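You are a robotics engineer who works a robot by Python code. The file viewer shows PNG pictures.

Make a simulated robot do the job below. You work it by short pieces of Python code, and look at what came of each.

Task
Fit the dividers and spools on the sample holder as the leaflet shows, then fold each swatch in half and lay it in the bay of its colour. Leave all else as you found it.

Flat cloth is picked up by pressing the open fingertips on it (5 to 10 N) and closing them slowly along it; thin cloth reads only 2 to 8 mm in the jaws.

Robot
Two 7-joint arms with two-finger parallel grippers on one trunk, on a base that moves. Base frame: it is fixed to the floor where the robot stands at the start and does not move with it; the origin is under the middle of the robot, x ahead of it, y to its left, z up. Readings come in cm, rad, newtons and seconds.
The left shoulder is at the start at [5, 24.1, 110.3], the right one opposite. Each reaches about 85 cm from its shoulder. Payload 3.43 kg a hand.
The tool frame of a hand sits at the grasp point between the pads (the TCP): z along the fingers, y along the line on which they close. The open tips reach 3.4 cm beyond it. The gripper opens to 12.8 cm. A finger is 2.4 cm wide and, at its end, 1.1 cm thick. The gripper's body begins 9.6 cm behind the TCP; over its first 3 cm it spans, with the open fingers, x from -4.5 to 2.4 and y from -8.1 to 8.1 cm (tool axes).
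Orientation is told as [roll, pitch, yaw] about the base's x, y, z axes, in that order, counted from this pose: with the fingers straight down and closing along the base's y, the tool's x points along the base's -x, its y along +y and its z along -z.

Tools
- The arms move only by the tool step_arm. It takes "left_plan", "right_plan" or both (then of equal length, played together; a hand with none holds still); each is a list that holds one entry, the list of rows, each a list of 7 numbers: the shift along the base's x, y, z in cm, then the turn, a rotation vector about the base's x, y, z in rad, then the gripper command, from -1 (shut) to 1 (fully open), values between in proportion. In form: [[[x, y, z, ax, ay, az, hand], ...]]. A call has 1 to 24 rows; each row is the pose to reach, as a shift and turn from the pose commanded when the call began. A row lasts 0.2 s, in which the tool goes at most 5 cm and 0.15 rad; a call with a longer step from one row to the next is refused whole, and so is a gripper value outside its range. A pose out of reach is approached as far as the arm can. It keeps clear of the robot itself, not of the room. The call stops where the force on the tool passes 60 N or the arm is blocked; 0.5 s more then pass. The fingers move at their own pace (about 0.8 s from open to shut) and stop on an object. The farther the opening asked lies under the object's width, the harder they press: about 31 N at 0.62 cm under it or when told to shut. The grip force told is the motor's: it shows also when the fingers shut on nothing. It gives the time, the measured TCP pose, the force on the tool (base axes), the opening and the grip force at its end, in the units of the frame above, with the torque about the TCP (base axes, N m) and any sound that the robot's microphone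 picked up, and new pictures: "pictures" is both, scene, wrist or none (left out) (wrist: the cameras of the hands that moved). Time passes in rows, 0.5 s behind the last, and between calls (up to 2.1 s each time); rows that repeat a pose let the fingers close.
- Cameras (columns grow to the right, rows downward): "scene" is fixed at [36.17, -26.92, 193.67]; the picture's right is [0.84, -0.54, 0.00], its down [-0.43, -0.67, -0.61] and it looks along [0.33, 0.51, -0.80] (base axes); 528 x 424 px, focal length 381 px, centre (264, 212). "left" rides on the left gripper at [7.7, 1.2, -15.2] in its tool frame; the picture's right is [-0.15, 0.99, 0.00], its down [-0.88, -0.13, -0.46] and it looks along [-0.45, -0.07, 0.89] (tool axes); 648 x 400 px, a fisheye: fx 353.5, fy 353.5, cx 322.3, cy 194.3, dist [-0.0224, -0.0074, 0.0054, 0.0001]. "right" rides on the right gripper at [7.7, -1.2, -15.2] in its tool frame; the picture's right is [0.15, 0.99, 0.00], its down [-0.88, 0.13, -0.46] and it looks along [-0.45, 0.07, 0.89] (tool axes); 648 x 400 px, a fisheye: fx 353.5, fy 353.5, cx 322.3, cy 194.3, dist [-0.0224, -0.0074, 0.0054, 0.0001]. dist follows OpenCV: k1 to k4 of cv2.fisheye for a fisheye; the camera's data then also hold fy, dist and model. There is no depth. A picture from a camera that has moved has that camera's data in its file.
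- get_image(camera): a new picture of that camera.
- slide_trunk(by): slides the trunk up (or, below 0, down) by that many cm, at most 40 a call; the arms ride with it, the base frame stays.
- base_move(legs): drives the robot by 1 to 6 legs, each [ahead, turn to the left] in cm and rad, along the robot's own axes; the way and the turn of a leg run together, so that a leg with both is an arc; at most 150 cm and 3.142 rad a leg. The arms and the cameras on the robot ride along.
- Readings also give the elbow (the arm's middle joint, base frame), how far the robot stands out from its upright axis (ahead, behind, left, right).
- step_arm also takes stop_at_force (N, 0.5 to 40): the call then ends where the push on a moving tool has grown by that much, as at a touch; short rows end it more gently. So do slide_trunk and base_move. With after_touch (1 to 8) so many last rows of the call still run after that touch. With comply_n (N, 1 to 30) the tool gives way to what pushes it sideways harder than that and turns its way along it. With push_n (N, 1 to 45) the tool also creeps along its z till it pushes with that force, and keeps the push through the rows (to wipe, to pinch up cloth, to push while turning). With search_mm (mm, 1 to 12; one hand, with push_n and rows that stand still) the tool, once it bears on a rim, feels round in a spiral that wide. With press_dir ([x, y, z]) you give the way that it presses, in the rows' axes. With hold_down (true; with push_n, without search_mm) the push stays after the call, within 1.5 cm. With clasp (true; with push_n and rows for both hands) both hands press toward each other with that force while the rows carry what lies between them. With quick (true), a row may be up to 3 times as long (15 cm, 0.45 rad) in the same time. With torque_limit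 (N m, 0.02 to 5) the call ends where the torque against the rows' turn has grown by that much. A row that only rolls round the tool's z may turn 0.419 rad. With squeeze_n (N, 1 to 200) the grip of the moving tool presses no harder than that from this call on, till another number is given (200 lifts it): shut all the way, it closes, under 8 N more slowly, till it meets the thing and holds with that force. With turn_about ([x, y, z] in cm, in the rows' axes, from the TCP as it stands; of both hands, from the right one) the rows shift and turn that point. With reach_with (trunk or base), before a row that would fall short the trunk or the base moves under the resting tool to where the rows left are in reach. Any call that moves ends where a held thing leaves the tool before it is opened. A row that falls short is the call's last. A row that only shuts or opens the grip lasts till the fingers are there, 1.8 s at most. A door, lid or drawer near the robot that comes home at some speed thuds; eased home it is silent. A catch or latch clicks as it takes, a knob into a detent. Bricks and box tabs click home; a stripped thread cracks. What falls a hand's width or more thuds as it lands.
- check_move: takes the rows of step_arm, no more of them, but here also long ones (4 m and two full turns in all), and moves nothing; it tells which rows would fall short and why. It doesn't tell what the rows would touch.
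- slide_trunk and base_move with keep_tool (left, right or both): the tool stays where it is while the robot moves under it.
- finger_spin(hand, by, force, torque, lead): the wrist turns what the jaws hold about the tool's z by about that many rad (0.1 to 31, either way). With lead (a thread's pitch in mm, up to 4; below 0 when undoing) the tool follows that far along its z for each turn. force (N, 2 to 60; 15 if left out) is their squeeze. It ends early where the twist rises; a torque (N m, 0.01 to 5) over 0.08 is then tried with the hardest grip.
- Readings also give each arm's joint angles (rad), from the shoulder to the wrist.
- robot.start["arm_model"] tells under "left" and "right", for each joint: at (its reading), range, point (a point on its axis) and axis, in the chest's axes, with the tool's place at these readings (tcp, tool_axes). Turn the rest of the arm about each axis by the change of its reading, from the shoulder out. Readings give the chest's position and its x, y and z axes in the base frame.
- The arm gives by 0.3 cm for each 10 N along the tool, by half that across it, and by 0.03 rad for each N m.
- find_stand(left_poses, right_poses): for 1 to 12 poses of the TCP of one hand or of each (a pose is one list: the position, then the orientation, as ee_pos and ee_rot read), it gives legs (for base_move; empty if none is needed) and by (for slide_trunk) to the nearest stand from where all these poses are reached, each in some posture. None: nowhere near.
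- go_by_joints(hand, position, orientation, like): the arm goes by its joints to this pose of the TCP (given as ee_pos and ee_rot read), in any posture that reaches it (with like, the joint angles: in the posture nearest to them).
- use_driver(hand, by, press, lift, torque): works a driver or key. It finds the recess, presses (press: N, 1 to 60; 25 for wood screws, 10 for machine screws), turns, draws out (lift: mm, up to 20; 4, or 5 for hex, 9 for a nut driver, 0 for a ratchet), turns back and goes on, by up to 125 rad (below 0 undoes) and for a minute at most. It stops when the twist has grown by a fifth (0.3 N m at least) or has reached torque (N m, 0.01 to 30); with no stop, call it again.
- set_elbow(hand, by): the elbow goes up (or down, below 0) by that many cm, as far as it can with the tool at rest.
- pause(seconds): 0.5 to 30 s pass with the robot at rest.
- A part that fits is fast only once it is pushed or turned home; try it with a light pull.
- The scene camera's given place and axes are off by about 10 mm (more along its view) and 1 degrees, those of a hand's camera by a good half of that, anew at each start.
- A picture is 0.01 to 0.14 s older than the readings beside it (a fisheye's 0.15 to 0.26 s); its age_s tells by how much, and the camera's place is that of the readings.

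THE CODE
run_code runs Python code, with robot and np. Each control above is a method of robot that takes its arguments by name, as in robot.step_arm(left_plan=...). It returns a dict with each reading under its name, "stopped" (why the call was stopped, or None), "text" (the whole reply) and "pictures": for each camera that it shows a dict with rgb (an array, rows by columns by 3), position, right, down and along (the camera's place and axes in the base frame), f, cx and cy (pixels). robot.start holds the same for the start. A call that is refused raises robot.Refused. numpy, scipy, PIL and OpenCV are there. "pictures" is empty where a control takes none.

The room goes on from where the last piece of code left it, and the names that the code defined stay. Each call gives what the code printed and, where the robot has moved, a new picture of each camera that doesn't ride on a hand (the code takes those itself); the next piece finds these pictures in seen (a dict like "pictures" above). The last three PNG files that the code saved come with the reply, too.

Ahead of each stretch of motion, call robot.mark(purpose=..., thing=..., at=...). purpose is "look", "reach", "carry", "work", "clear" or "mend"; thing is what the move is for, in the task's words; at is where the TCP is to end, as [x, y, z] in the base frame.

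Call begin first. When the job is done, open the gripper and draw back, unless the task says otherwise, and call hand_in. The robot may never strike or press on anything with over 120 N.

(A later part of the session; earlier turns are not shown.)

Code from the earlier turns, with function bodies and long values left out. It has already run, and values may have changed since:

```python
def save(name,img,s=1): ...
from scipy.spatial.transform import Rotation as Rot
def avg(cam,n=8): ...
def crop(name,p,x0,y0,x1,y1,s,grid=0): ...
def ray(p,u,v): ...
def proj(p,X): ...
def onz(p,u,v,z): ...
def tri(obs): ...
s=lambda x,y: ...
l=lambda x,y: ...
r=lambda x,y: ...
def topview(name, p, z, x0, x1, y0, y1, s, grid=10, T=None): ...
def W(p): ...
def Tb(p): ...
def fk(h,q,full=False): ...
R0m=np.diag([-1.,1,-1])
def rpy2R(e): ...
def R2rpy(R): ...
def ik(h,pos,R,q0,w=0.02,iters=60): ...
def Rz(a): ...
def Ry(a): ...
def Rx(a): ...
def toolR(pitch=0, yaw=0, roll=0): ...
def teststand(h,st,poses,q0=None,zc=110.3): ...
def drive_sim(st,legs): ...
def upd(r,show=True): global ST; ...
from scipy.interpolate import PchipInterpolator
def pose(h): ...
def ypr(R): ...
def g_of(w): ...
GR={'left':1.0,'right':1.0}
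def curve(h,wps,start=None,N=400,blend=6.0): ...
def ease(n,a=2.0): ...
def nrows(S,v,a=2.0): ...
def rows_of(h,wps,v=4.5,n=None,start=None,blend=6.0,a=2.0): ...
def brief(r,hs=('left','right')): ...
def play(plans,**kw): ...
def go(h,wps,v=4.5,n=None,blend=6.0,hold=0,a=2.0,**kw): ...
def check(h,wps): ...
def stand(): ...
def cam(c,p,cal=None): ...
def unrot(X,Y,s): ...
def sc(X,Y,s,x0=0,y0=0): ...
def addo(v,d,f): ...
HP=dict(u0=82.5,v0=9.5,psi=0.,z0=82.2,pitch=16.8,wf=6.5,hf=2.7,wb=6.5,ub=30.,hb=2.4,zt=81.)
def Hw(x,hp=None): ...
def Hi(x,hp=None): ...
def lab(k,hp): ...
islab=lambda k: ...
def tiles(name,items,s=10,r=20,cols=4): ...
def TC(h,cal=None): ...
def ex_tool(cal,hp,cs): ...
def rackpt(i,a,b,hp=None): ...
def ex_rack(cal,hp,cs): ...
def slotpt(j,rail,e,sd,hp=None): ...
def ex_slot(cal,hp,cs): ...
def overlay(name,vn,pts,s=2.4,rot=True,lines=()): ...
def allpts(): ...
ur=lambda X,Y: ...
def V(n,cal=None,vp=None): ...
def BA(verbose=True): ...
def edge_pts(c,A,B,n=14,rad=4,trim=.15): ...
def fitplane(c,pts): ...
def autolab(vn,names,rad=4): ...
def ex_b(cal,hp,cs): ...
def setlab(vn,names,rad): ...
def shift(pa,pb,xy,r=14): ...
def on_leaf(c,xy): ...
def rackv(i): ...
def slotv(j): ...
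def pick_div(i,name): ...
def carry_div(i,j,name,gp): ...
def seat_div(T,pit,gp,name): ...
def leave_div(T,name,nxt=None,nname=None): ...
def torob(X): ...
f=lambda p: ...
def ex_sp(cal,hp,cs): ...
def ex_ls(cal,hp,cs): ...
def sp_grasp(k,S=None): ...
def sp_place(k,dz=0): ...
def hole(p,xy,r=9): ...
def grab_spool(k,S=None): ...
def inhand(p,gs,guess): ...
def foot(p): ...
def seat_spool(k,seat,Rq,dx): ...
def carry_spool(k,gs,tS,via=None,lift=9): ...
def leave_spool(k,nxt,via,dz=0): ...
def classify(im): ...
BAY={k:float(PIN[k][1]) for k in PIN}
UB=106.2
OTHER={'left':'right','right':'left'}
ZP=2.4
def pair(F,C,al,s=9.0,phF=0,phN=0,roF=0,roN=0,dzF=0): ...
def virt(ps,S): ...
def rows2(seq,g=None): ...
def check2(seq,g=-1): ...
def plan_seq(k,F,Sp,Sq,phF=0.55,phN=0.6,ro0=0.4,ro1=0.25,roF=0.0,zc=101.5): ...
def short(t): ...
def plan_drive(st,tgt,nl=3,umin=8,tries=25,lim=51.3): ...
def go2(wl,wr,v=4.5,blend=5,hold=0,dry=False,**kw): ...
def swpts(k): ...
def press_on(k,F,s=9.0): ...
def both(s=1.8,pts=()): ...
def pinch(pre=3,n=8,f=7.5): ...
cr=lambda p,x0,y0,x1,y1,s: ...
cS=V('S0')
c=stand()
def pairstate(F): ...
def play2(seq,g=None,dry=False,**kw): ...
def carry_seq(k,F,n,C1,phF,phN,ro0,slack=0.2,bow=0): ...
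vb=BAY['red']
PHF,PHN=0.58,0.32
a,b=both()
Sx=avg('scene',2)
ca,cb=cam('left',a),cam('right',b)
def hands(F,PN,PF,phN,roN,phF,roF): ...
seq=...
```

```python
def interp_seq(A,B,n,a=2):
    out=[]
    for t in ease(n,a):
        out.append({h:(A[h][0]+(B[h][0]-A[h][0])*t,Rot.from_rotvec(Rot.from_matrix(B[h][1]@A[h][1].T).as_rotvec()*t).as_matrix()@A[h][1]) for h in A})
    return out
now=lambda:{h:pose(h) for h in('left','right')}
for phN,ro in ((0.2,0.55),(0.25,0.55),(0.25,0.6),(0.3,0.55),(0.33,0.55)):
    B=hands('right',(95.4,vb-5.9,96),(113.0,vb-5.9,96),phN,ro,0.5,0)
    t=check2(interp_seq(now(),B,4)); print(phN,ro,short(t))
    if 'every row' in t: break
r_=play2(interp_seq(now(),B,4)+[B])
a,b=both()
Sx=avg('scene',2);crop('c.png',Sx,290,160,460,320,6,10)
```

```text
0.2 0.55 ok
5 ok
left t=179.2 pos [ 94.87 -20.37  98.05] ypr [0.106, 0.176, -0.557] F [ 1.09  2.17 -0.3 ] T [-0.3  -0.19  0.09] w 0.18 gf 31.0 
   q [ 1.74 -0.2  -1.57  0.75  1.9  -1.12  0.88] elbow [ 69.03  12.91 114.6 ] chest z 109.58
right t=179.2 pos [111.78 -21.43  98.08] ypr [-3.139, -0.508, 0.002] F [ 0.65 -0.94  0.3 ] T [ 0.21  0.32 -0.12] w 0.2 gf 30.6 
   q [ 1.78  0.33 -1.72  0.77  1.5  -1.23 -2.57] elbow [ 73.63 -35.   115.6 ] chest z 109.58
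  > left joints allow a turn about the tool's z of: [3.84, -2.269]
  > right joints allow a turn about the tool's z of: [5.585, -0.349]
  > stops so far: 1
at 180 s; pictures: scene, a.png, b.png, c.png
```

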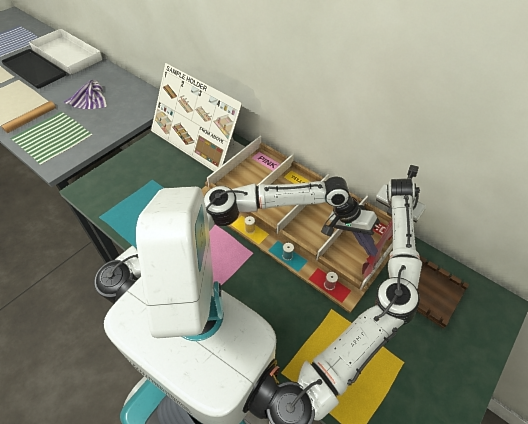

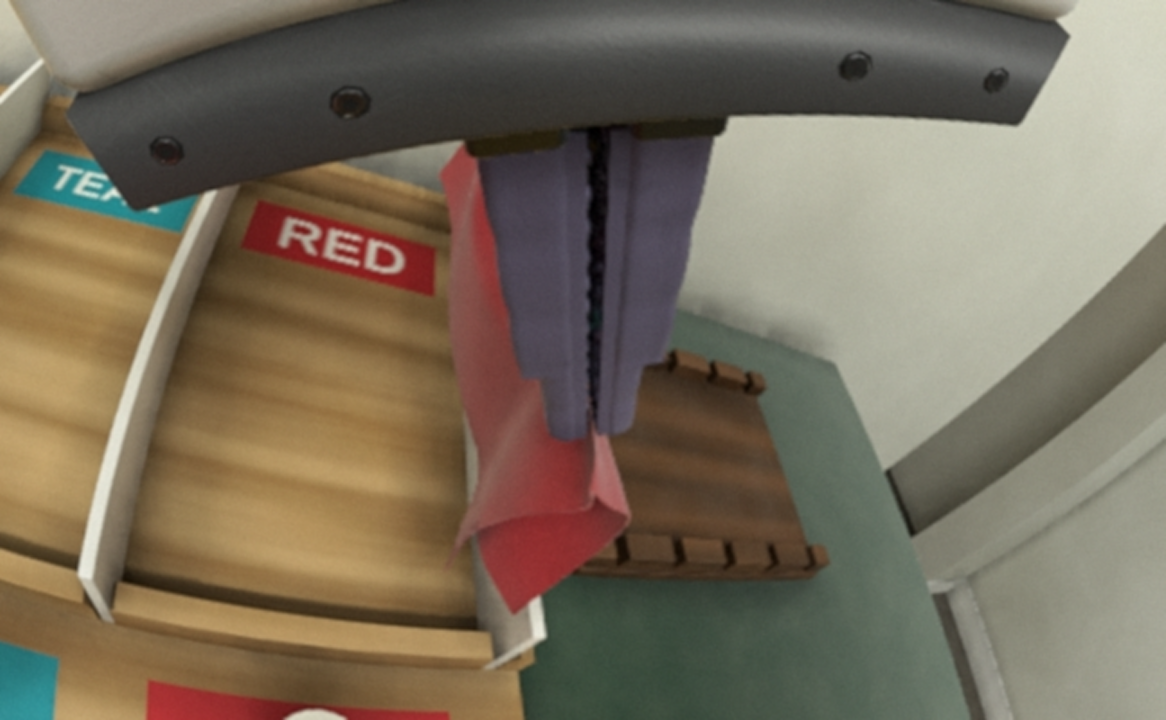

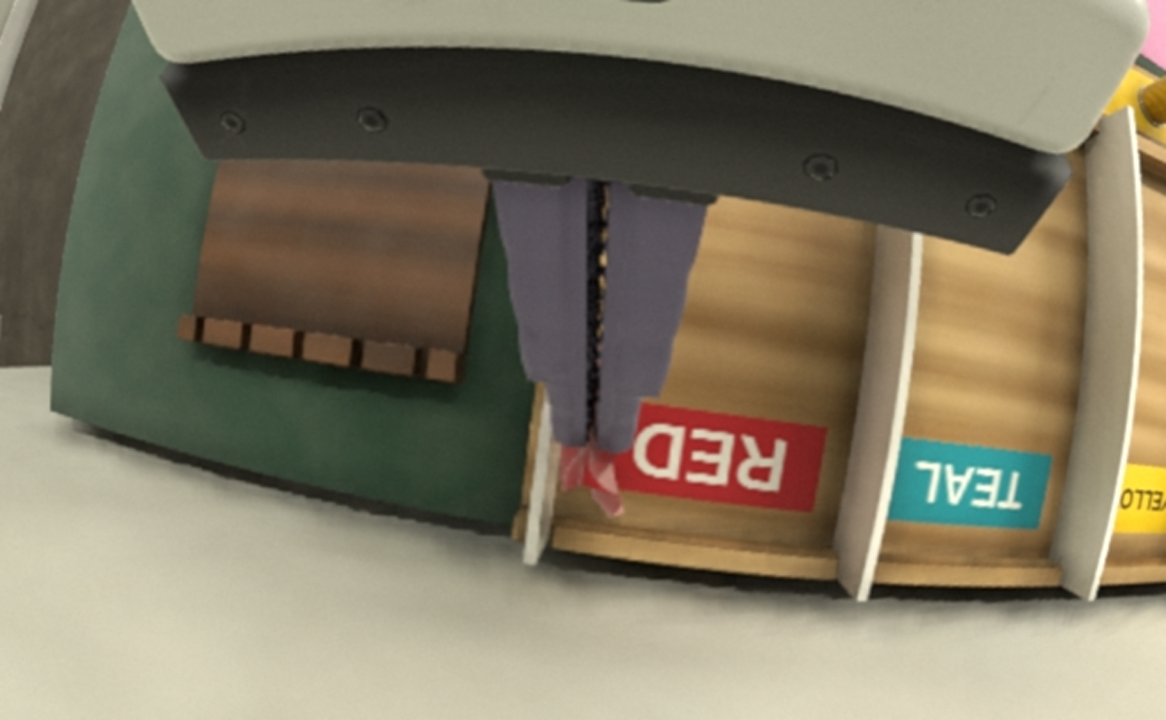

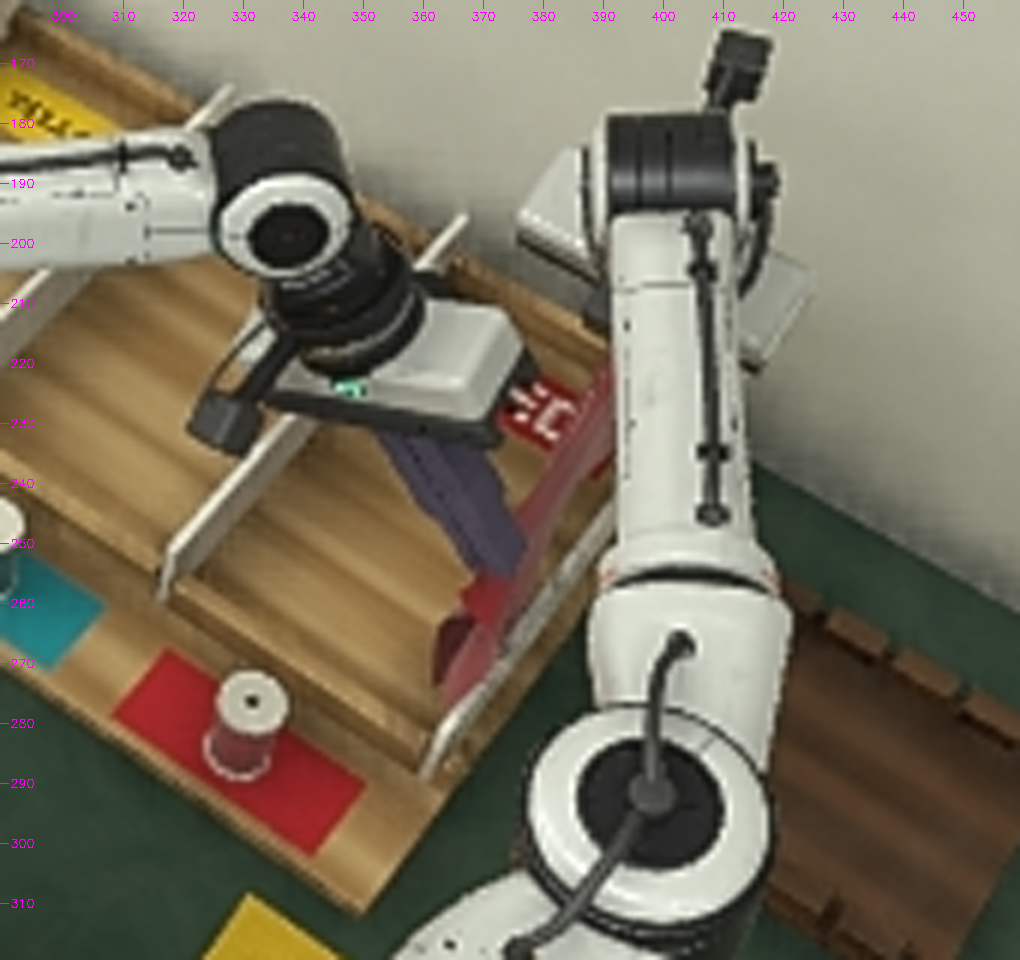

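```python
def lay_seq(F,keys,n):
    """keys: rows of [uN,vN,zN,uF,vF,zF,phN,roN,phF,roF]"""
    K=np.array(keys,float); d=np.r_[0,np.cumsum(np.maximum(np.linalg.norm(np.diff(K[:,:3],axis=0),axis=1),np.linalg.norm(np.diff(K[:,3:6],axis=0),axis=1)))]
    f=PchipInterpolator(d,K); return [hands(F,x[:3],x[3:6],*x[6:]) for x in f(ease(n,2)*d[-1])]
keys=[[95.4,vb-5.9,96,113,vb-5.9,96,.2,.55,.5,0],
      [95.4,vb-5.0,92.6,113,vb-5.7,91.6,.2,.55,.5,0],
      [95.5,vb-1.2,88.3,113.1,vb-1.8,87.8,.22,.42,.52,0],
      [95.7,vb+3.7,83.15,113.3,vb+3.3,83.2,.25,.22,.55,0]]
robot.mark(purpose='work',thing='lay the folded red swatch down in the red bay',at=[float(v) for v in W([112,vb+3.3,85.3])])
seq=lay_seq('right',keys,14)
r_=play2(seq+[seq[-1]])
a,b=both()
Sx=avg('scene',2);crop('c.png',Sx,290,160,460,320,6,10)
```

```text
15 ok
right t=183.7 pos [112.07 -12.3   85.24] ypr [3.1302, -0.546, -0.002] F [-0.64  0.3  -0.9 ] T [ 0.03 -0.03 -0.19] w 0.2 gf 31.2 
   q [ 1.57  0.11 -1.78  0.65  1.37 -1.02 -2.37] elbow [ 74.6  -28.18 109.  ] chest z 109.58
left t=183.7 pos [ 95.13 -11.36  85.44] ypr [0.045, 0.241, -0.227] F [0.81 0.59 0.4 ] T [-0.2  -0.26  0.15] w 0.18 gf 31.3 
   q [ 1.67 -0.1  -1.83  0.94  1.74 -1.09  0.95] elbow [ 69.69  16.06 112.1 ] chest z 109.58
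  > left joints allow a turn about the tool's z of: [2.793, -1.396]
  > right joints allow a turn about the tool's z of: [5.411, -0.524]
  > stops so far: 1
at 184 s; pictures: scene, a.png, b.png, c.png
```

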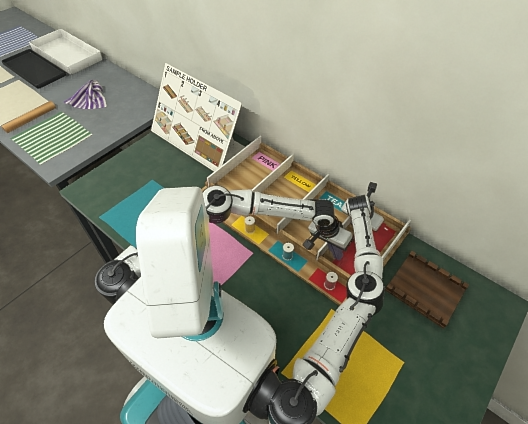

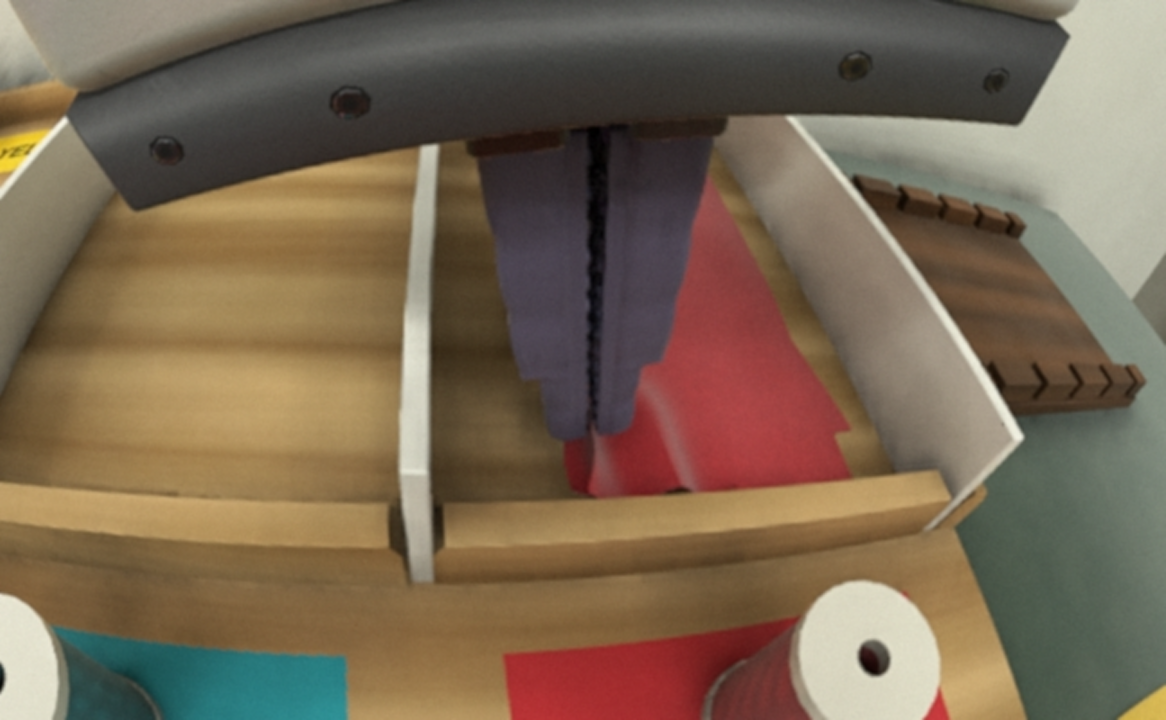

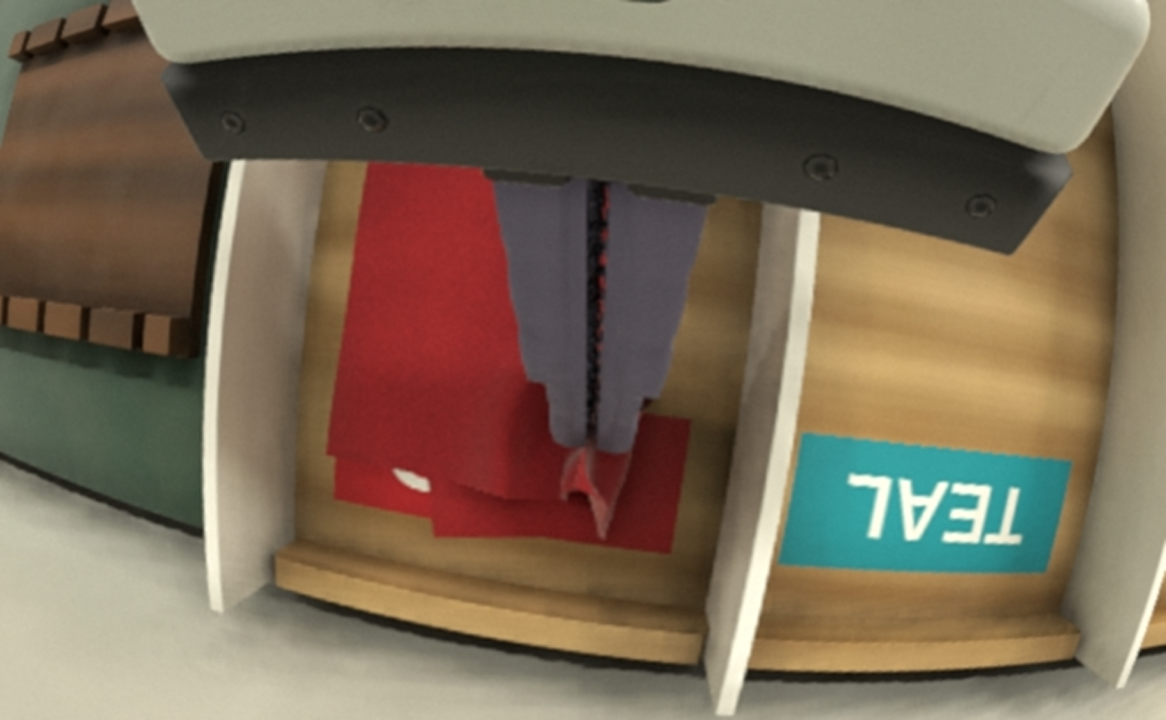

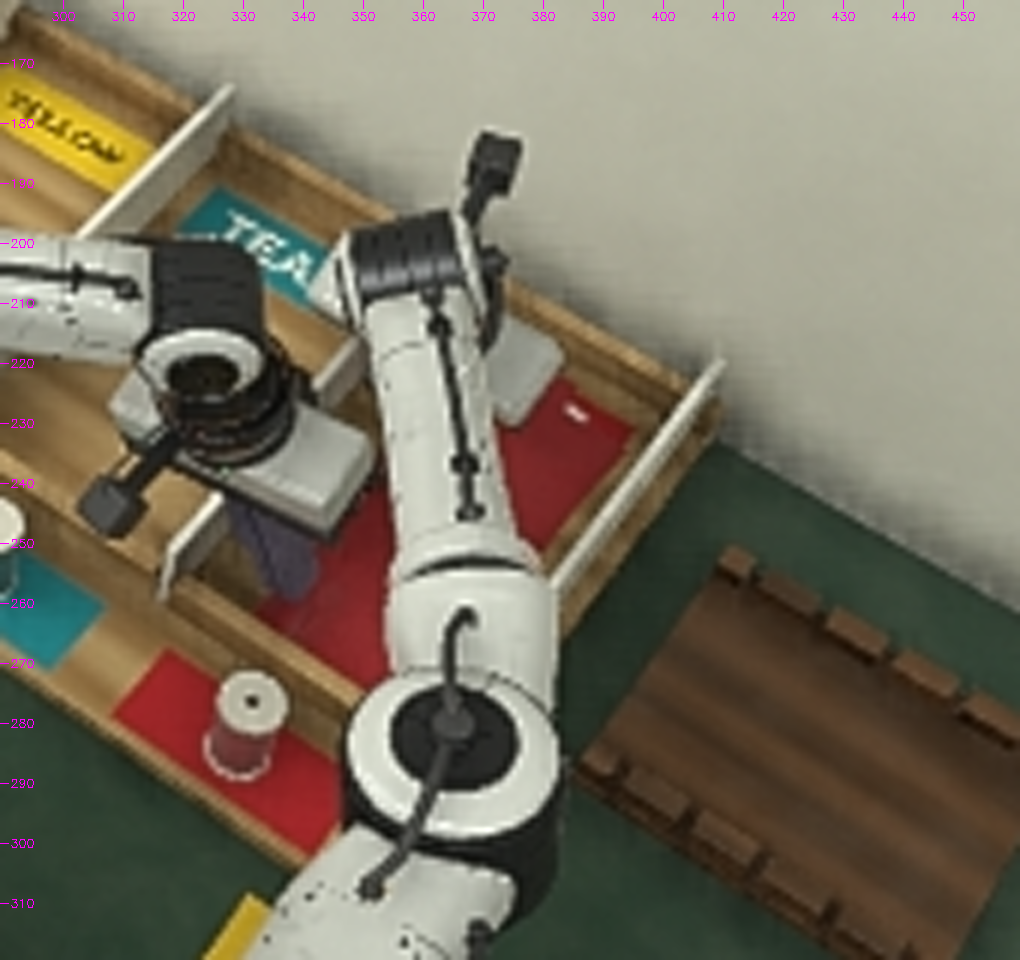

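```python
ca,cb=cam('left',a),cam('right',b)
for nm,c_,xy in [('N bottom',ca,(851,429)),('N top edge',ca,(851,478)),('N top edge2',ca,(835,434)),('edge mid',ca,(790,338)),('edge far',ca,(712,183)),('F top',cb,(327,454)),('F label?',cb,(334,498)),('F x',cb,(431,517)),('F bottom?',cb,(434,537)),('F edge',cb,(366,165)),('lab',cb,(671,553)),('lab',cb,(691,420))]:
    print(nm,onz(c_,*unrot(*xy,1.8),81.3))
print([lab('b3'+k,HP) for k in('NL','FL','FR','NR')])
Rq_=avg('right',4)
im=np.clip((cr(Rq_,160,220,400,330,6).astype(float)-20)*1.7,0,255); save('c.png',im)
```

```text
N bottom [ 95.18 -22.43  81.3 ]
N top edge [ 93.05 -21.43  81.3 ]
N top edge2 [ 94.99 -21.57  81.3 ]
edge mid [ 99.92 -21.58  81.3 ]
edge far [111.79 -21.86  81.3 ]
F top [117.02 -22.5   81.3 ]
F label? [118.72 -22.12  81.3 ]
F x [118.7  -18.06  81.3 ]
F bottom? [119.47 -17.89  81.3 ]
F edge [105.92 -22.2   81.3 ]
lab [118.71  -9.17  81.3 ]
lab [113.82  -9.19  81.3 ]
[array([113.77,  -9.1 ,  81.12]), array([118.6 ,  -9.09,  81.12]), array([118.61, -22.05,  81.12]), array([113.79, -22.06,  81.12])]
at 184 s; pictures: c.png
```

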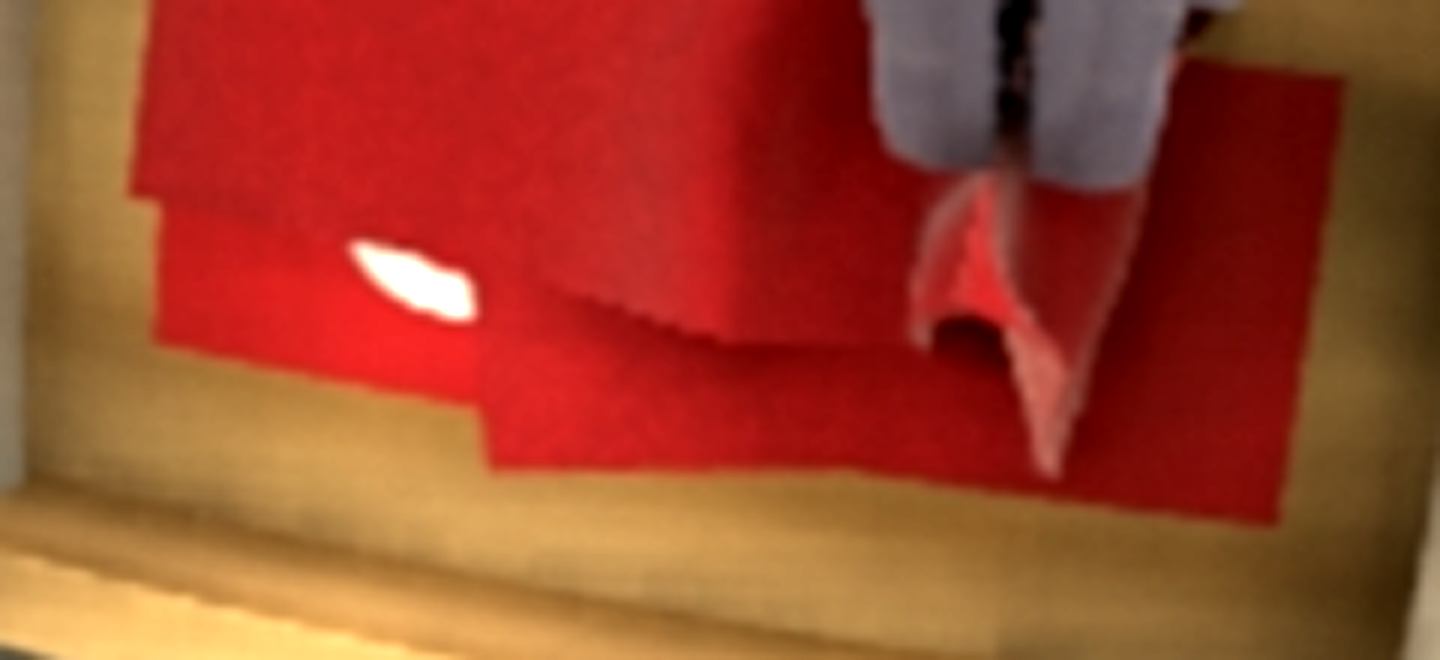

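```python
robot.mark(purpose='mend',thing='lay the red swatch again, squarer',at=[float(v) for v in W([112,vb-6,91.5])])
k0=[95.6,vb-5.9,96,113.2,vb-6.4,95.3,.2,.55,.45,0]
k1=[95.6,vb-5.0,92.6,113.1,vb-6.5,91.0,.2,.55,.45,0]
k2=[95.6,vb-3.6,90.8,113.0,vb-6.0,89.3,.2,.5,.46,0]
upk=[keys[3],[95.5,vb-0.5,89.3,113.1,vb-1.0,88.9,.22,.42,.52,0],[95.5,vb-4.6,94.5,113.1,vb-5.2,94,.2,.55,.47,0],k0]
seq=lay_seq('right',upk,9); seq+=[seq[-1]]*2+lay_seq('right',[k0,k1,k2],7); seq+=[seq[-1]]
r_=play2(seq)
a,b=both()
Rq_=avg('right',4);save('c.png',np.clip((cr(Rq_,240,200,420,320,8).astype(float)-20)*1.5,0,255))
```

```text
19 ok
right t=187.7 pos [111.97 -21.51  91.44] ypr [3.0782, -0.457, 0.0] F [-0.49 -0.58  0.4 ] T [0.1  0.05 0.01] w 0.2 gf 31.6 
   q [ 1.68  0.28 -1.75  0.69  1.5  -1.18 -2.52] elbow [ 74.3  -33.54 112.6 ] chest z 109.52
left t=187.7 pos [ 95.24 -18.09  92.84] ypr [0.025, 0.171, -0.508] F [ 0.97  0.75 -0.1 ] T [-0.18 -0.2   0.18] w 0.18 gf 30.6 
   q [ 1.65 -0.17 -1.59  0.74  1.89 -1.13  0.75] elbow [ 69.52  13.81 111.9 ] chest z 109.52
  > left joints allow a turn about the tool's z of: [3.665, -2.269]
  > right joints allow a turn about the tool's z of: [5.411, -0.349]
  > stops so far: 1
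at 188 s; pictures: scene, a.png, b.png, c.png
```

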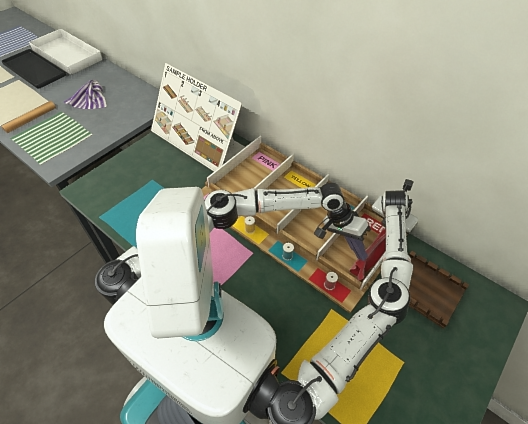

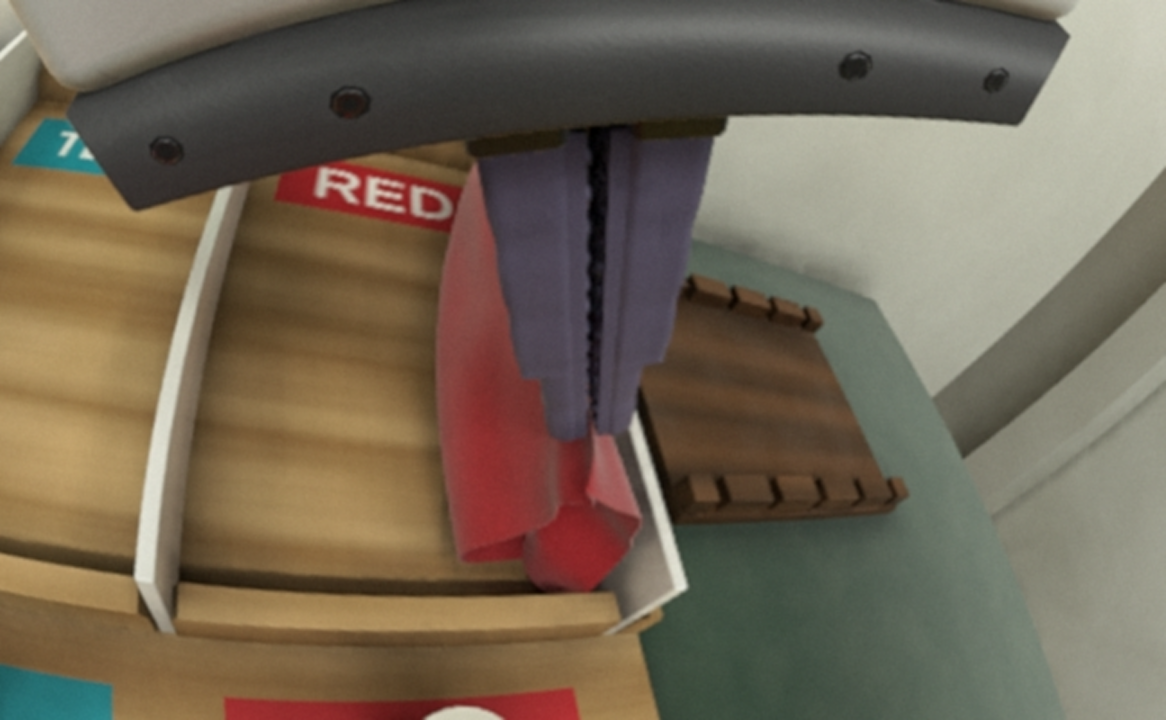

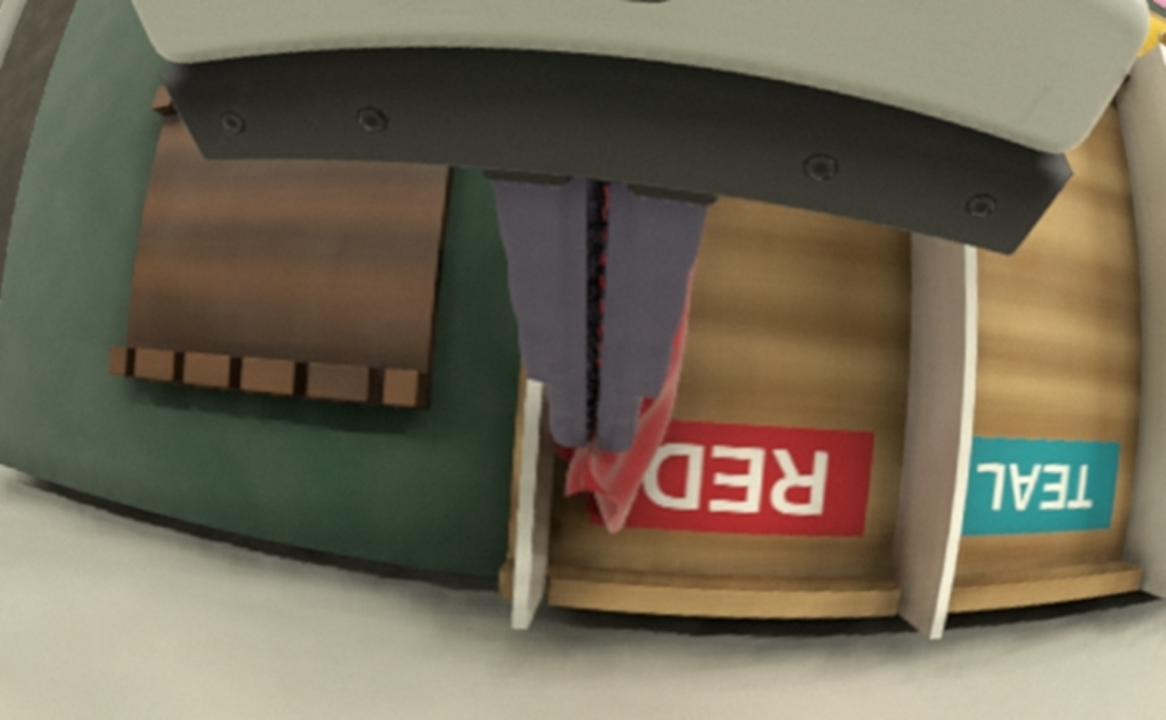

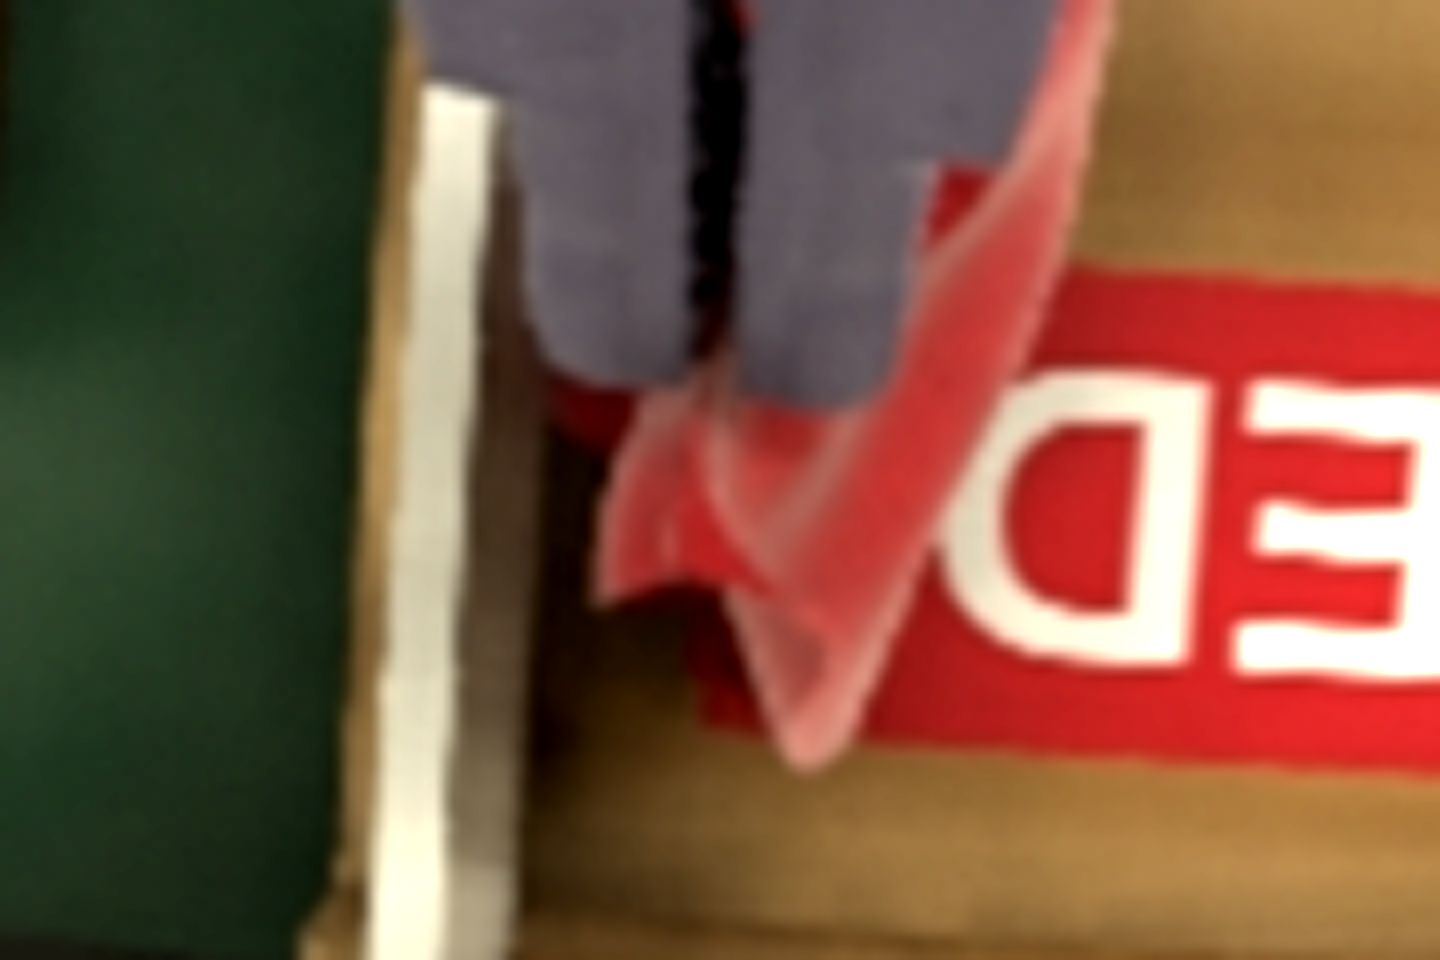

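```python
k3=[95.7,vb+0.2,86.8,113.2,vb-1.0,86.2,.22,.38,.5,0]
k4=[95.9,vb+3.6,83.15,113.5,vb+3.9,83.2,.25,.22,.56,0]
robot.mark(purpose='work',thing='lay the folded red swatch down in the red bay',at=[float(v) for v in W([112,vb+3.9,85.3])])
seq=lay_seq('right',[k2,k3,k4],10)
r_=play2(seq+[seq[-1]])
a,b=both()
Rq_=avg('right',4);save('c.png',np.clip((cr(Rq_,160,220,400,330,6).astype(float)-20)*1.7,0,255))
```

```text
11 ok
right t=190.0 pos [112.22 -11.72  85.28] ypr [-3.141, -0.553, -0.002] F [ 0.27 -0.82 -1.  ] T [ 0.29  0.14 -0.23] w 0.2 gf 30.6 
   q [ 1.56  0.1  -1.77  0.64  1.36 -1.01 -2.38] elbow [ 74.62 -27.77 108.9 ] chest z 109.54
left t=190.0 pos [ 95.27 -11.46  85.38] ypr [0.067, 0.248, -0.229] F [ 0.86  1.41 -0.2 ] T [-0.32 -0.18  0.14] w 0.18 gf 30.8 
   q [ 1.66 -0.11 -1.81  0.94  1.71 -1.09  0.99] elbow [ 69.76  15.93 111.7 ] chest z 109.54
  > left joints allow a turn about the tool's z of: [2.793, -1.396]
  > right joints allow a turn about the tool's z of: [5.411, -0.524]
  > stops so far: 1
at 190 s; pictures: scene, a.png, b.png, c.png
```

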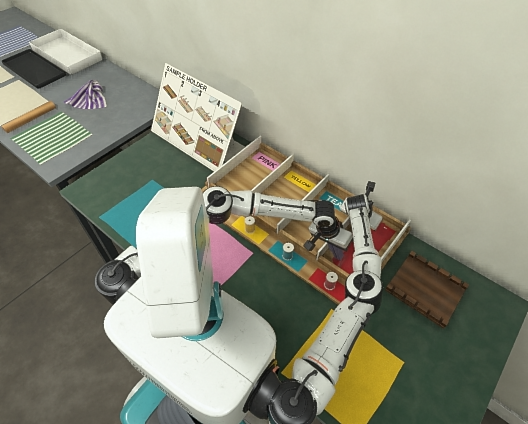

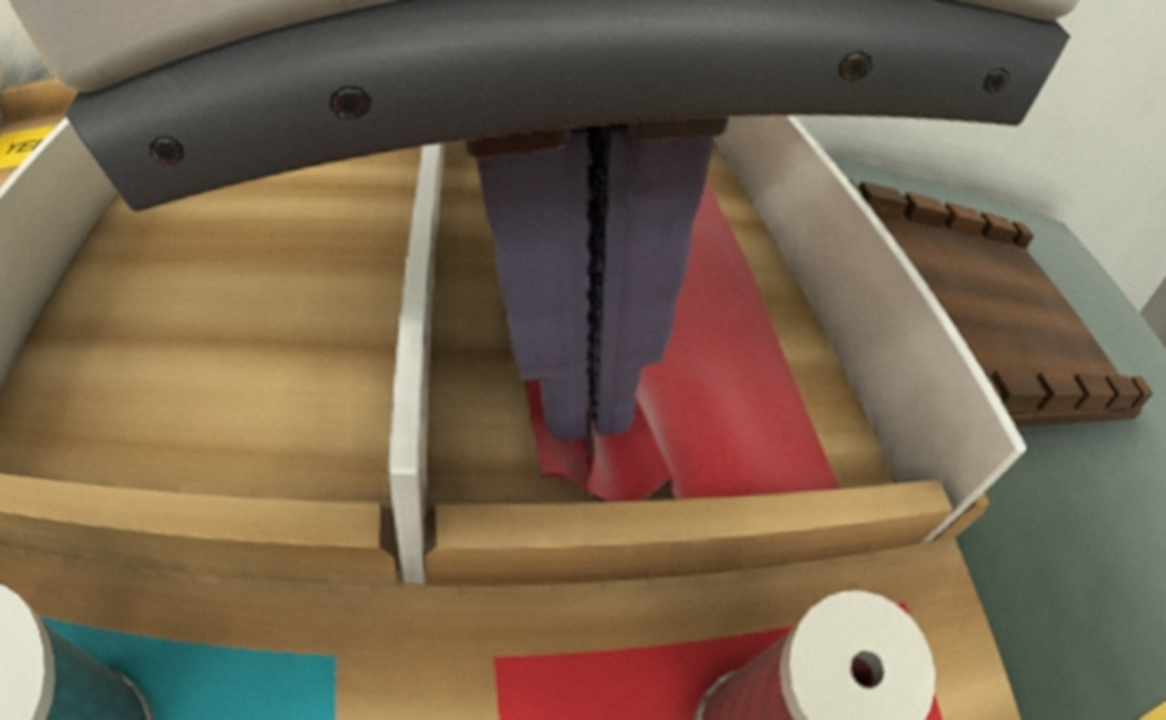

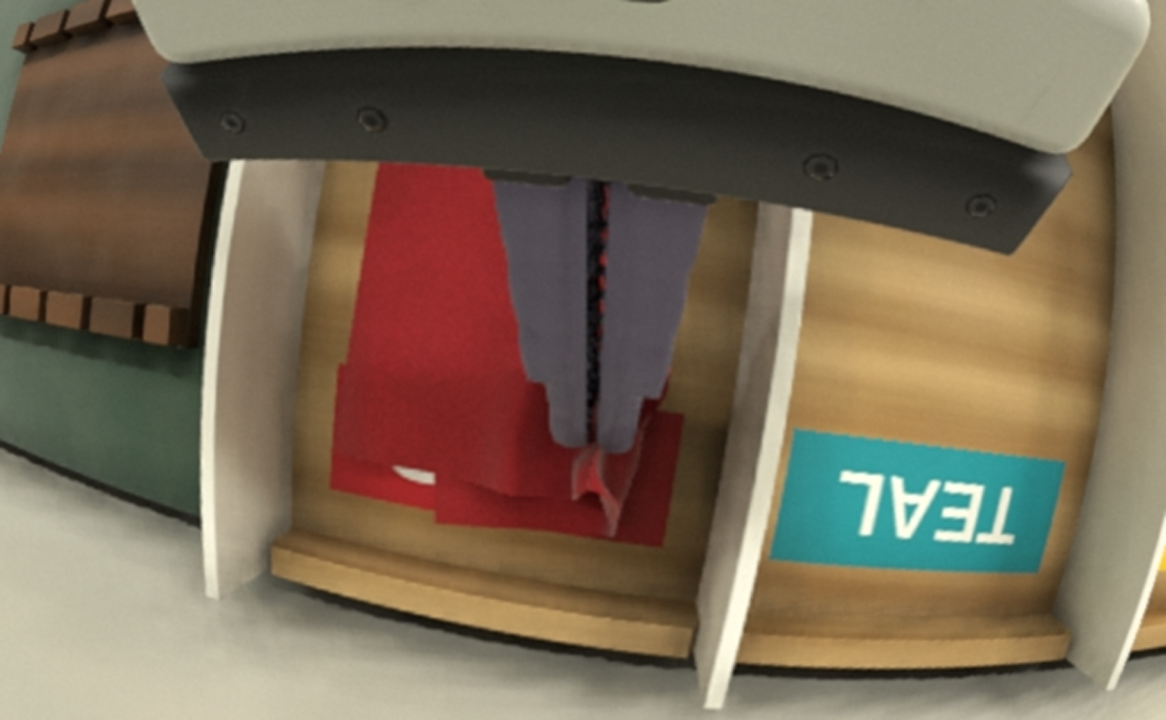

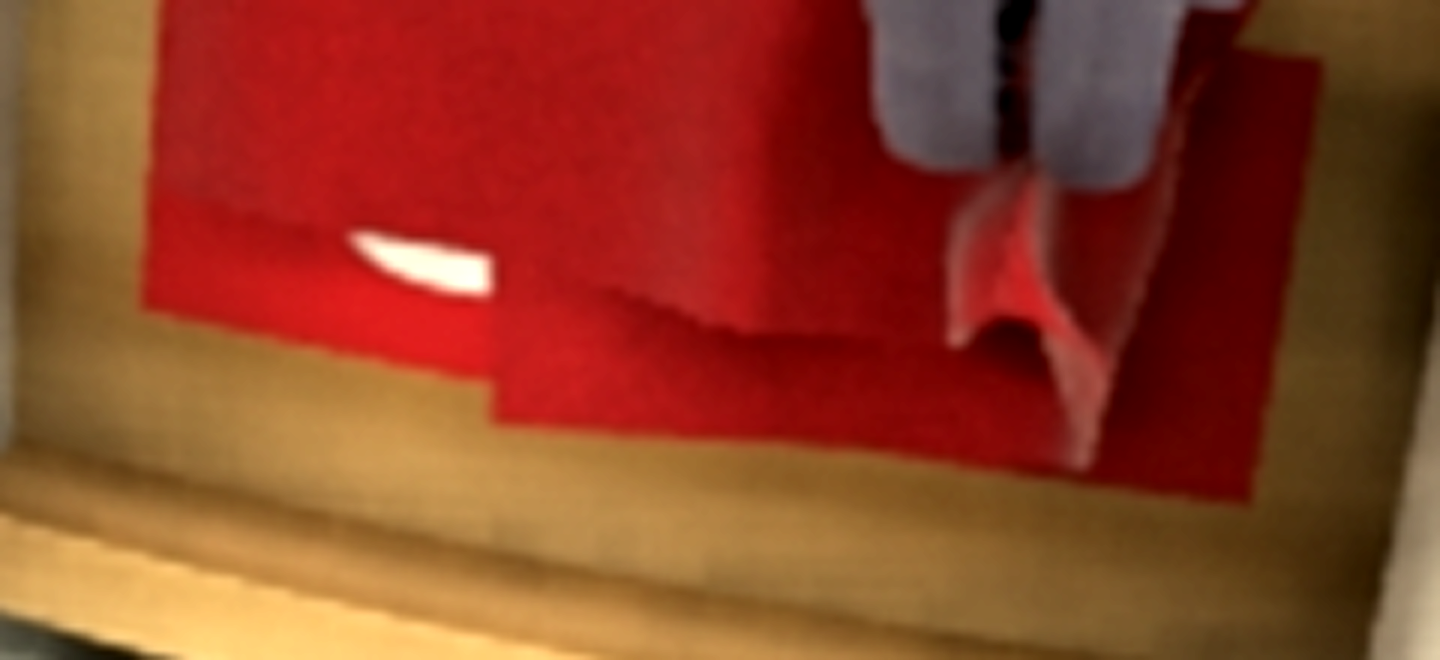

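```python
robot.mark(purpose='mend',thing='lay the red swatch again without dragging the lower layer',at=[float(v) for v in W([112,vb-0.5,85.3])])
j0=[96.0,vb-5.9,96,113.6,vb-6.3,95.3,.2,.55,.47,0]
j1=[96.0,vb-5.0,92.6,113.5,vb-6.4,91.0,.2,.55,.47,0]
j2=[96.0,vb-1.6,88.5,113.2,vb-4.6,87.0,.22,.44,.48,0]
j3=[96.2,vb+2.8,83.15,113.5,vb-0.6,83.15,.25,.24,.52,0]
upk=[k4,[95.9,vb-0.5,89.3,113.4,vb-1.0,88.9,.22,.42,.52,0],[96,vb-4.6,94.5,113.5,vb-5.2,94,.2,.55,.48,0],j0]
seq=lay_seq('right',upk,8); seq+=[seq[-1]]*2+lay_seq('right',[j0,j1,j2,j3],13); seq+=[seq[-1]]
r_=play2(seq)
a,b=both()
Rq_=avg('right',4);save('c.png',np.clip((cr(Rq_,200,200,440,330,6).astype(float)-20)*1.7,0,255))
```

```text
24 ok
right t=195.0 pos [112.28 -16.07  85.28] ypr [3.0522, -0.525, -0.002] F [ 0.55 -0.59 -0.2 ] T [ 0.36 -0.07 -0.05] w 0.2 gf 31.2 
   q [ 1.58  0.17 -1.81  0.68  1.39 -1.04 -2.33] elbow [ 74.67 -29.99 109.4 ] chest z 109.6
left t=195.0 pos [ 95.68 -12.19  85.46] ypr [-0.041, 0.244, -0.246] F [2.38 1.25 0.8 ] T [-0.28  0.04  0.01] w 0.18 gf 31.1 
   q [ 1.64 -0.13 -1.79  0.87  1.76 -1.1   0.81] elbow [ 69.77  15.3  111.1 ] chest z 109.6
  > left joints allow a turn about the tool's z of: [3.142, -1.571]
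  > right joints allow a turn about the tool's z of: [5.411, -0.524]
  > stops so far: 1
at 195 s; pictures: scene, a.png, b.png, c.png
```

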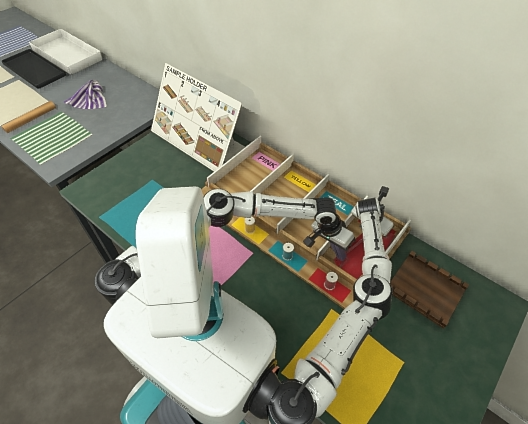

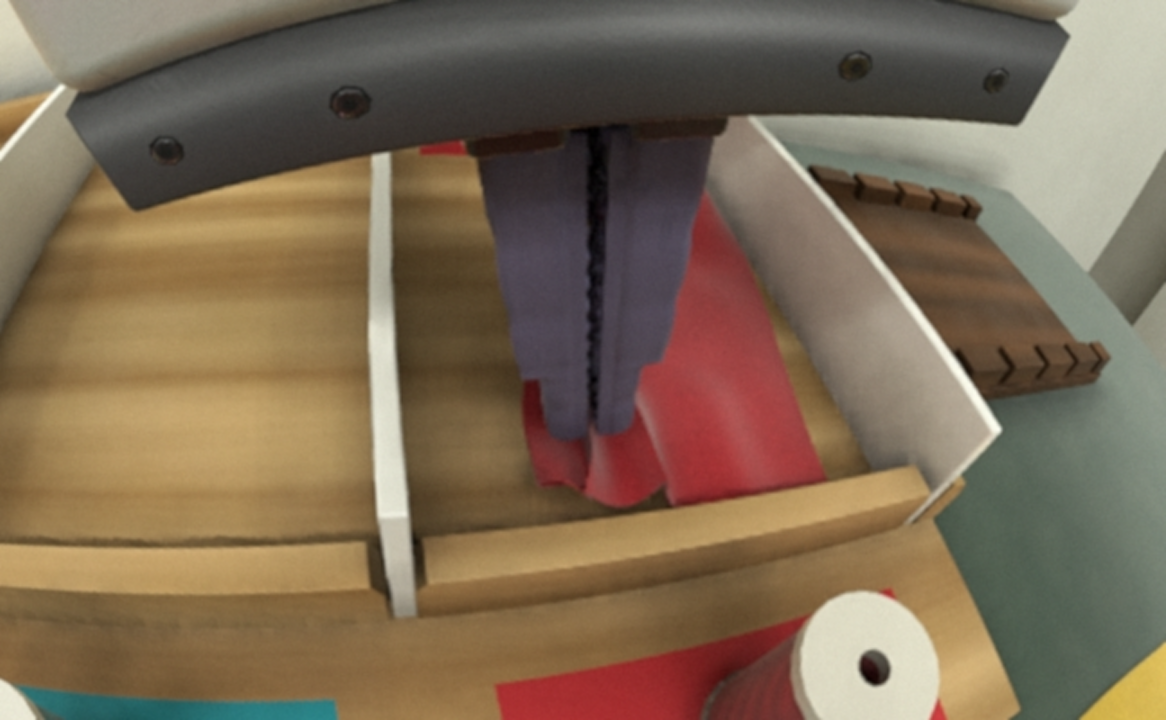

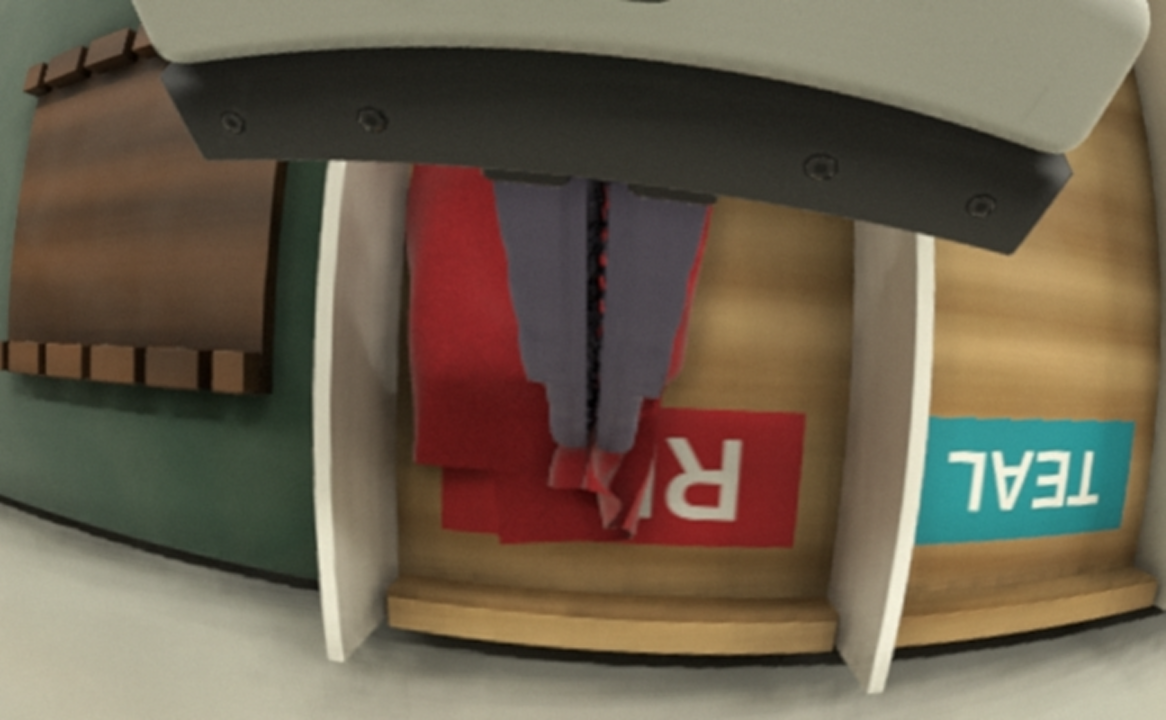

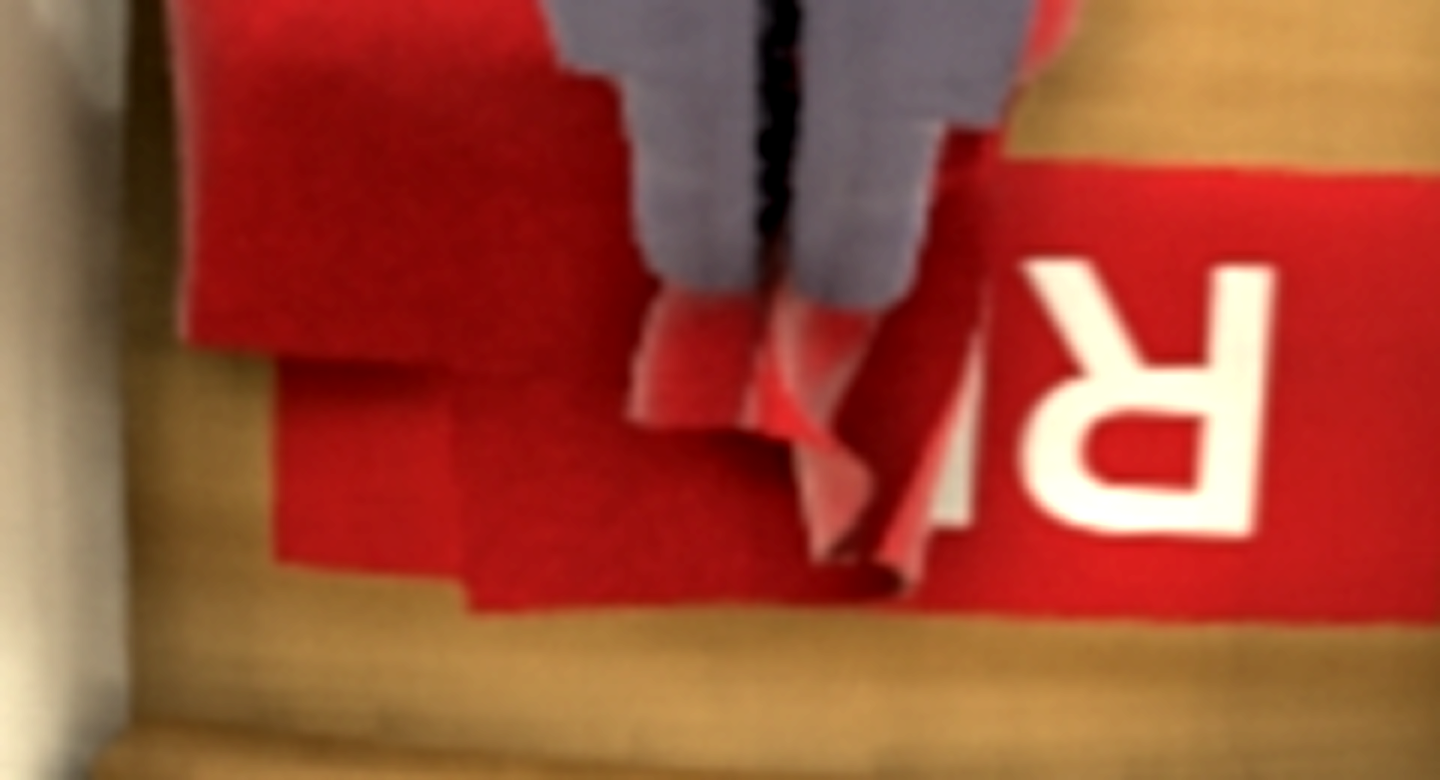

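```python
print(GR)
both()
```

```text
{'left': -1.0, 'right': -1.0}
at 195 s; pictures: a.png, b.png
```

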